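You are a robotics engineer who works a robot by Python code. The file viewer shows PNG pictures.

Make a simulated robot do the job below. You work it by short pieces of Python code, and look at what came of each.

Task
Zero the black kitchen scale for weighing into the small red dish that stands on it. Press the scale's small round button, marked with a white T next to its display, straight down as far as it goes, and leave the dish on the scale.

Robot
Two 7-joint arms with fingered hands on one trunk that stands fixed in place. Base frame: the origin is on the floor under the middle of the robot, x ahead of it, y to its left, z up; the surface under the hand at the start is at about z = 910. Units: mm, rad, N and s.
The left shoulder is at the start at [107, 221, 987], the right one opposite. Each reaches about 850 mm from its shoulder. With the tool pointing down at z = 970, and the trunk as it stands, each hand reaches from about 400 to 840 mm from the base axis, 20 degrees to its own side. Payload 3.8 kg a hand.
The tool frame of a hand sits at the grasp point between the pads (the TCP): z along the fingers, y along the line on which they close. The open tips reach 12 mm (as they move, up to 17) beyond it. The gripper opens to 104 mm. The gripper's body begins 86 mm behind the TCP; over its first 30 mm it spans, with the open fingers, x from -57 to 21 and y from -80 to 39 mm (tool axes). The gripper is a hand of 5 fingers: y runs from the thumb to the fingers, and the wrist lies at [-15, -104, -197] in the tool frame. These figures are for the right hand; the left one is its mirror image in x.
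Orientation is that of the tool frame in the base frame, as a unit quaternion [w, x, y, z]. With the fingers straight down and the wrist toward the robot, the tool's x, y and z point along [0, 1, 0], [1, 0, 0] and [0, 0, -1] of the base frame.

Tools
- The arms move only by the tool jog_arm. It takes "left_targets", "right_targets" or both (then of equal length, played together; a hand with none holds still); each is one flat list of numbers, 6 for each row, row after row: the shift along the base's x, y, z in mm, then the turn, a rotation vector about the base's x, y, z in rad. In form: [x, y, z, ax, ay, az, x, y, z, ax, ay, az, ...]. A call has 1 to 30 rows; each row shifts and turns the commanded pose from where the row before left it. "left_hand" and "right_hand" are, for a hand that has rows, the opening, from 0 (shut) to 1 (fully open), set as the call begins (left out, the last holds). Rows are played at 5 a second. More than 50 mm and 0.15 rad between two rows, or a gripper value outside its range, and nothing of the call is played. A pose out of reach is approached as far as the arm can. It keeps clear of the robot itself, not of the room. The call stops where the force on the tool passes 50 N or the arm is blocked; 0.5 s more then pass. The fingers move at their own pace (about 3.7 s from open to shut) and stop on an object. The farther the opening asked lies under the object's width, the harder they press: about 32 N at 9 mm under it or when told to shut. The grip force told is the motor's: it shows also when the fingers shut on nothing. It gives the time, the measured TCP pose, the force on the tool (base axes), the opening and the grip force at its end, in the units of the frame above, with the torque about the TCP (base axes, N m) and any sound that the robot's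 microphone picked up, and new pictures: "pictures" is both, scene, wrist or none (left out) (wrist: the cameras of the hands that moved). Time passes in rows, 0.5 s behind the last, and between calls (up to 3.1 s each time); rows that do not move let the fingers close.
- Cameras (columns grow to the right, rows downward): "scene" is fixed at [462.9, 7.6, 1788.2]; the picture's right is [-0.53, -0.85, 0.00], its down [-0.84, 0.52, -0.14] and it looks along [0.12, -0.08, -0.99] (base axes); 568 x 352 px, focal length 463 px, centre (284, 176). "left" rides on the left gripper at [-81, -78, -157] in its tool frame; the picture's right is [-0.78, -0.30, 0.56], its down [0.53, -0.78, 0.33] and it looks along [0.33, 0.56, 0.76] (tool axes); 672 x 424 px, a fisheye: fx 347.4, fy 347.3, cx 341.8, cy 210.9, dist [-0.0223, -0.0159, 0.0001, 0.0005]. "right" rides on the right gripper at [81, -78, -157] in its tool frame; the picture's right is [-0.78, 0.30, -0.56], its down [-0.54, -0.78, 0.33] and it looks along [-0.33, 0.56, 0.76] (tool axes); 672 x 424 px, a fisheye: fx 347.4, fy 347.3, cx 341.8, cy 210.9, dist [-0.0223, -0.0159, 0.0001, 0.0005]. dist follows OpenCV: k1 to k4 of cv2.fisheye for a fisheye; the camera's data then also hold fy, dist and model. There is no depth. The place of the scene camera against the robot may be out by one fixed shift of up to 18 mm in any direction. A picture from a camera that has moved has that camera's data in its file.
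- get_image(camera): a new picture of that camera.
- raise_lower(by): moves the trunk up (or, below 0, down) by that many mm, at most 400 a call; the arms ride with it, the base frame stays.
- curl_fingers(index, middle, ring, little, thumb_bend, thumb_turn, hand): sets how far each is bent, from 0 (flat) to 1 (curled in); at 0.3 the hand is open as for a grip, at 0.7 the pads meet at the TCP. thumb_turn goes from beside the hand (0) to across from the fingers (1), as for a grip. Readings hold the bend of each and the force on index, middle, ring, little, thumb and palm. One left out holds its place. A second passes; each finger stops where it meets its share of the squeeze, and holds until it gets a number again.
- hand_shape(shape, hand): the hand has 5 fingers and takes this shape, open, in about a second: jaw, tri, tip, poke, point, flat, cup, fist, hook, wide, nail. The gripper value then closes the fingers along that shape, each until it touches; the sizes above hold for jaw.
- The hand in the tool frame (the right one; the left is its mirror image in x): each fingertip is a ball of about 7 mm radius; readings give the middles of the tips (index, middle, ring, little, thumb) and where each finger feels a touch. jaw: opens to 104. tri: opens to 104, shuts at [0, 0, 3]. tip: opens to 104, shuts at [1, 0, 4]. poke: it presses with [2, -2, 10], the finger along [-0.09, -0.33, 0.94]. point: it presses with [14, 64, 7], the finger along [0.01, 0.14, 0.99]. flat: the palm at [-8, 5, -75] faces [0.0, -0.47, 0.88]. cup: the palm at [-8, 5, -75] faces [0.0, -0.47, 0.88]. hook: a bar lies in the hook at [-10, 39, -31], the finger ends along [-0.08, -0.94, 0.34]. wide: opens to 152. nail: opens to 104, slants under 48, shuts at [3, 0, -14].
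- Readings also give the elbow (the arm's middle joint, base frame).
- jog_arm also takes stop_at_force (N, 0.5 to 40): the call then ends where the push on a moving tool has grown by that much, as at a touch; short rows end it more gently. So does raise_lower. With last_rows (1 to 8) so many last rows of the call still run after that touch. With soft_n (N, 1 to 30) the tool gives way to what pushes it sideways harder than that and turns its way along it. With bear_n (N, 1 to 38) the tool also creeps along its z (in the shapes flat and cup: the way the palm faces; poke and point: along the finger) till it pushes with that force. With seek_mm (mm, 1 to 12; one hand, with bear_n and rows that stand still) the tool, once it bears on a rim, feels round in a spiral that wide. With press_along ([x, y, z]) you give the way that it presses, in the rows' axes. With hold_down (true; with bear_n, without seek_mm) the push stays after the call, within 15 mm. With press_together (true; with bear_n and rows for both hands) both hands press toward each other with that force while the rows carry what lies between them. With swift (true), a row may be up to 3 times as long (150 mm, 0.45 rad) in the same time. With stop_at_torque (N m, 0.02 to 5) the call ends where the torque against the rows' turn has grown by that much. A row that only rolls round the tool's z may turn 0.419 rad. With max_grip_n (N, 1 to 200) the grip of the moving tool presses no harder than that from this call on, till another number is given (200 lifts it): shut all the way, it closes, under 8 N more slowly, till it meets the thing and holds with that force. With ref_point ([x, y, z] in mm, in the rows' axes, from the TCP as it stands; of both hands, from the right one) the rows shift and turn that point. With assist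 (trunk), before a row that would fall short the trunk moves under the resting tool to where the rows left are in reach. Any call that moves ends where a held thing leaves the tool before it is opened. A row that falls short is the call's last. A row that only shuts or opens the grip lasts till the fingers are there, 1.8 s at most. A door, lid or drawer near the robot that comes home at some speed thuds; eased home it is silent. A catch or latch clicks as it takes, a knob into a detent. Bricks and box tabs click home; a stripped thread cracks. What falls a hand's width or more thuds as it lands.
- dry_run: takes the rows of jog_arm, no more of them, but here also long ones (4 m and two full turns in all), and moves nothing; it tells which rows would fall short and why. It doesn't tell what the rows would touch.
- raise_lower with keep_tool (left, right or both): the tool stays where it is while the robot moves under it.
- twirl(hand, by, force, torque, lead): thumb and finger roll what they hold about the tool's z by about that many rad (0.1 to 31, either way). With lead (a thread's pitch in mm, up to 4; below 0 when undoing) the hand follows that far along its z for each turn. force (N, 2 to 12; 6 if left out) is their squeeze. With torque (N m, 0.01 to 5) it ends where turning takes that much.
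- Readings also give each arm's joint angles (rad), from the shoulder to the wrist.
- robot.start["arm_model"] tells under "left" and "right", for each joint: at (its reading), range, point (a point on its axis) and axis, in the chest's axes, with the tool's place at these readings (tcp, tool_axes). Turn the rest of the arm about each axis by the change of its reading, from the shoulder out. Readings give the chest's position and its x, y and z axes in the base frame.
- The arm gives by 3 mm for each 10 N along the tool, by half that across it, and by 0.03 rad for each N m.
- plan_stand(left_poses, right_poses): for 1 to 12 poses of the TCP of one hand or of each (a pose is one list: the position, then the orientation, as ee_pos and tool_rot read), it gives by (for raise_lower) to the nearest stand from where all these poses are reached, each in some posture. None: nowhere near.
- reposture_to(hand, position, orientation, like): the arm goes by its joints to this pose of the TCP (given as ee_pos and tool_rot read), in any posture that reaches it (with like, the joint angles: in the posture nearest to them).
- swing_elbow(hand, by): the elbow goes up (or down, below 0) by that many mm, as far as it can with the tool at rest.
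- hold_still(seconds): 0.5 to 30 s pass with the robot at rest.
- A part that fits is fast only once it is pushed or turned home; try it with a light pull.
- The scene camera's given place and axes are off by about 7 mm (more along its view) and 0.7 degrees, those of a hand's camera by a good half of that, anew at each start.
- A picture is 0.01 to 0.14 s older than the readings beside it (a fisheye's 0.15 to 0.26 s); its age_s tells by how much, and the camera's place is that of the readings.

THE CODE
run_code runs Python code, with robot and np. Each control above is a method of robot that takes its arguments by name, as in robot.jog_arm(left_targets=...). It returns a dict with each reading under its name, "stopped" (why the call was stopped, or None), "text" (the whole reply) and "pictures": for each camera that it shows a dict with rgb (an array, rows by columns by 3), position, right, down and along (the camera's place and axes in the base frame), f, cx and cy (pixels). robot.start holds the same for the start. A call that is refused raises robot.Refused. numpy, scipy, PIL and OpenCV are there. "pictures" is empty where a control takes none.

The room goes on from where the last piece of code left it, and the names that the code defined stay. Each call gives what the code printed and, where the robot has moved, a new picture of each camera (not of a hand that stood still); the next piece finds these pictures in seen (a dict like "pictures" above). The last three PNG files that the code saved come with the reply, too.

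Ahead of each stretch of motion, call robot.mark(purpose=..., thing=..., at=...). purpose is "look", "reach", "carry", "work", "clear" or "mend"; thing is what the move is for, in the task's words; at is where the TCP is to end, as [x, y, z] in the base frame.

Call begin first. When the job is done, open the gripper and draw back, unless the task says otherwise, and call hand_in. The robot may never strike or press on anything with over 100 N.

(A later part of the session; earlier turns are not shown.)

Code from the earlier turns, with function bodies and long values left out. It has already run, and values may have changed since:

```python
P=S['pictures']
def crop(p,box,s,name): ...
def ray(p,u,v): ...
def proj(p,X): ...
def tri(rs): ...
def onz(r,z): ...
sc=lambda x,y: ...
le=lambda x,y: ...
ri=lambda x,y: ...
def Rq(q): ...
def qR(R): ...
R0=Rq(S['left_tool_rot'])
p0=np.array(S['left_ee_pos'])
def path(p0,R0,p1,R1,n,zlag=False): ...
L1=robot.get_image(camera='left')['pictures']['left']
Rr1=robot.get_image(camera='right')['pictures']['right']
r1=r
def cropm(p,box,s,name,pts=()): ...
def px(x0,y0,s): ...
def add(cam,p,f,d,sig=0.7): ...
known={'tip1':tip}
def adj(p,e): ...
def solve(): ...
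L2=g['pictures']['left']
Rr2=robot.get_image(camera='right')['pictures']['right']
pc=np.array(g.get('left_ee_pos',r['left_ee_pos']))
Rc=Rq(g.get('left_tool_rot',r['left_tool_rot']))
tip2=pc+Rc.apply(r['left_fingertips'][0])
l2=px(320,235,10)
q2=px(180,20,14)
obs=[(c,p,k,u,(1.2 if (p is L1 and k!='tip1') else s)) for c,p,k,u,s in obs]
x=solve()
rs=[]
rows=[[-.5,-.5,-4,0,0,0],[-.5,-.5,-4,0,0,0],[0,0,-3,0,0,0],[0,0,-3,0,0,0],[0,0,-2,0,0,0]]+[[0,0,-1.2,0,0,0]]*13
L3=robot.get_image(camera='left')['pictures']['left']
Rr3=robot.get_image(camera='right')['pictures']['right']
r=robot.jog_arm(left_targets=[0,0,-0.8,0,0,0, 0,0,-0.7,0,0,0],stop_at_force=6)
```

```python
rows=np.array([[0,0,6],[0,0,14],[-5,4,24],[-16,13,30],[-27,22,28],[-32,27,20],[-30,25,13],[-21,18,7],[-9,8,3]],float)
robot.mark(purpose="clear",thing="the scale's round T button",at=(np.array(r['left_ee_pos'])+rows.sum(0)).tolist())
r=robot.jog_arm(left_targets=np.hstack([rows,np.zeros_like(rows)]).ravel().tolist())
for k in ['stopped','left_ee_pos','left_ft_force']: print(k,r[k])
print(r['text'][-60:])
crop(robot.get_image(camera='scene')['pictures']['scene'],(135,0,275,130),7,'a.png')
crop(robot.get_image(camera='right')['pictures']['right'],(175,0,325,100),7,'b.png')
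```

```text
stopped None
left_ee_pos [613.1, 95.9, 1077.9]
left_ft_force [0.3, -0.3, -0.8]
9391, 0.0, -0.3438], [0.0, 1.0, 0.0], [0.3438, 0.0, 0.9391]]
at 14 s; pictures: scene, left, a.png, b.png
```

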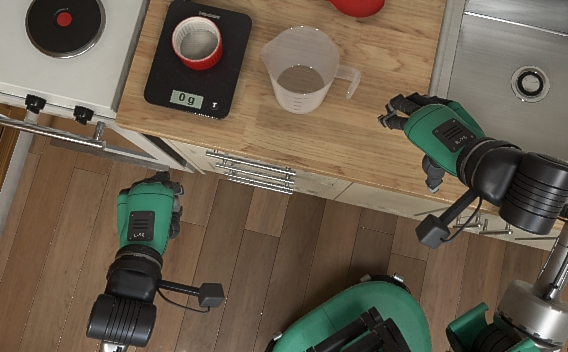

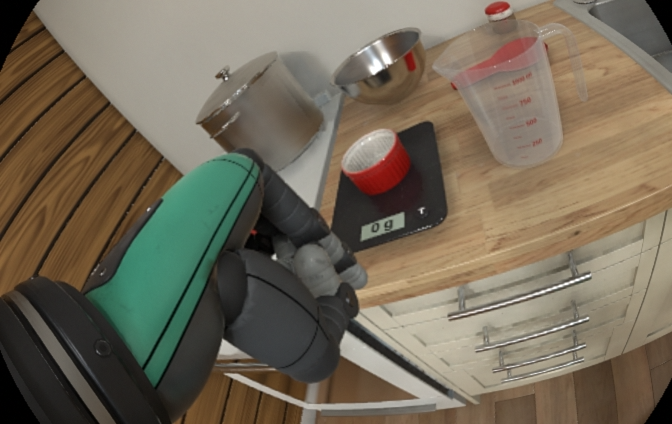

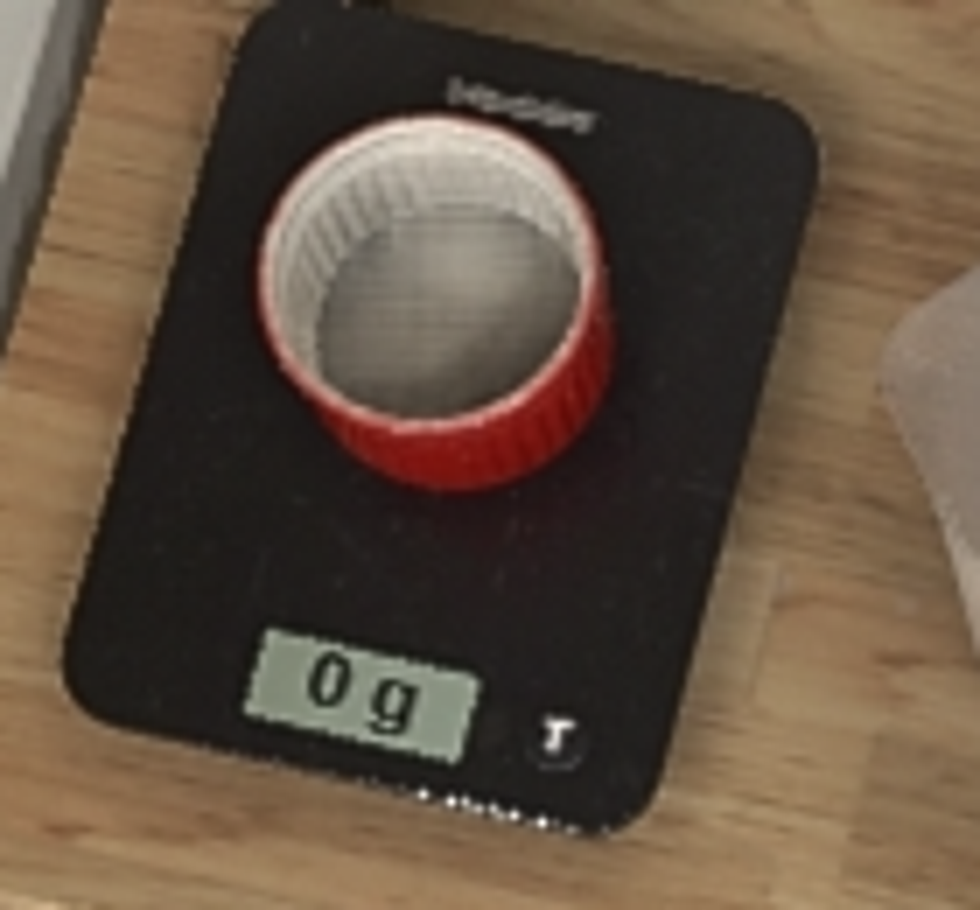

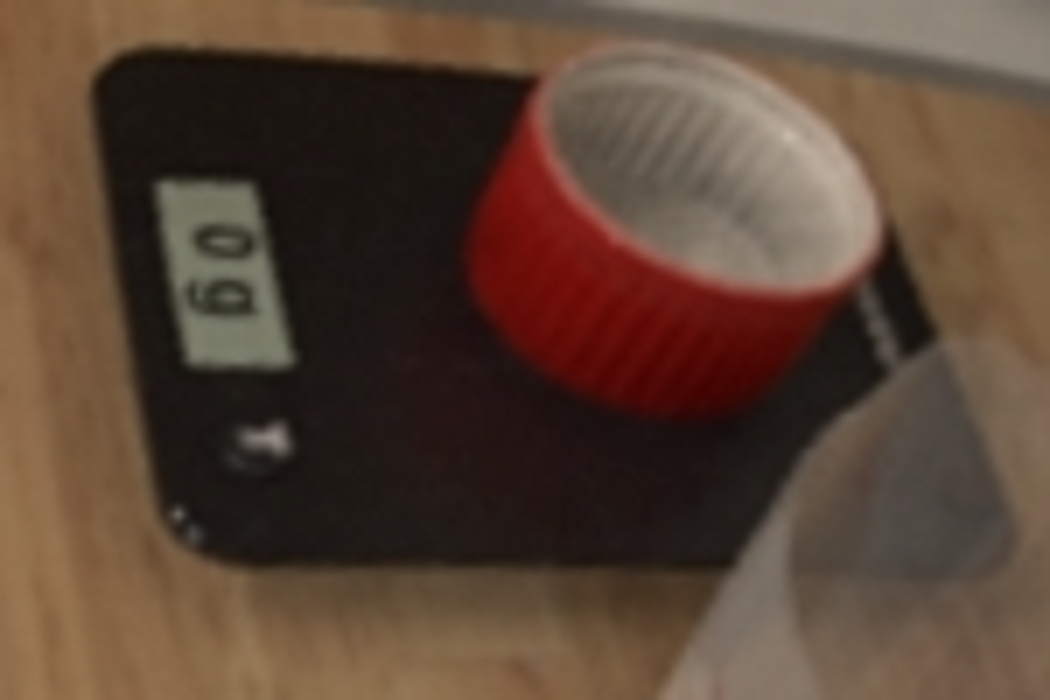

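```python
robot.mark(purpose="clear",thing="the scale's round T button",at=list(r['left_ee_pos']))
r=robot.hand_shape(shape='jaw',hand='left'); print(r['stopped'],r['left_opening'],r['left_shape'],r['left_ft_force'])
```

```text
None 97.0 jaw [0.3, 0.1, -0.4]
at 15 s; pictures: scene, left
```

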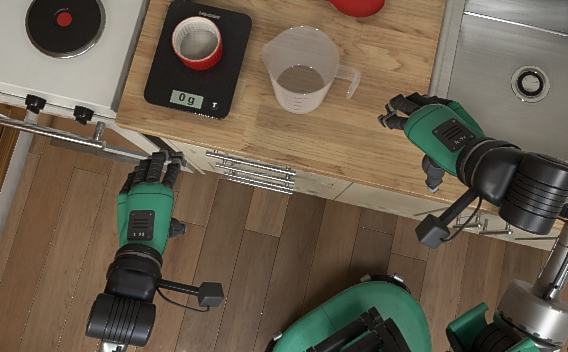

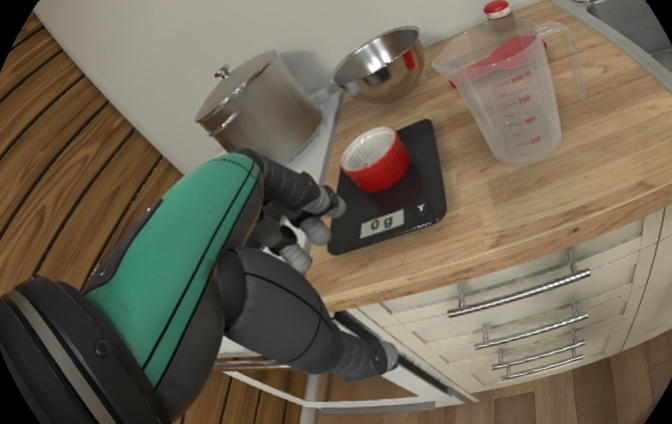

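Request:
hand_in()

```text
Handed in.
```

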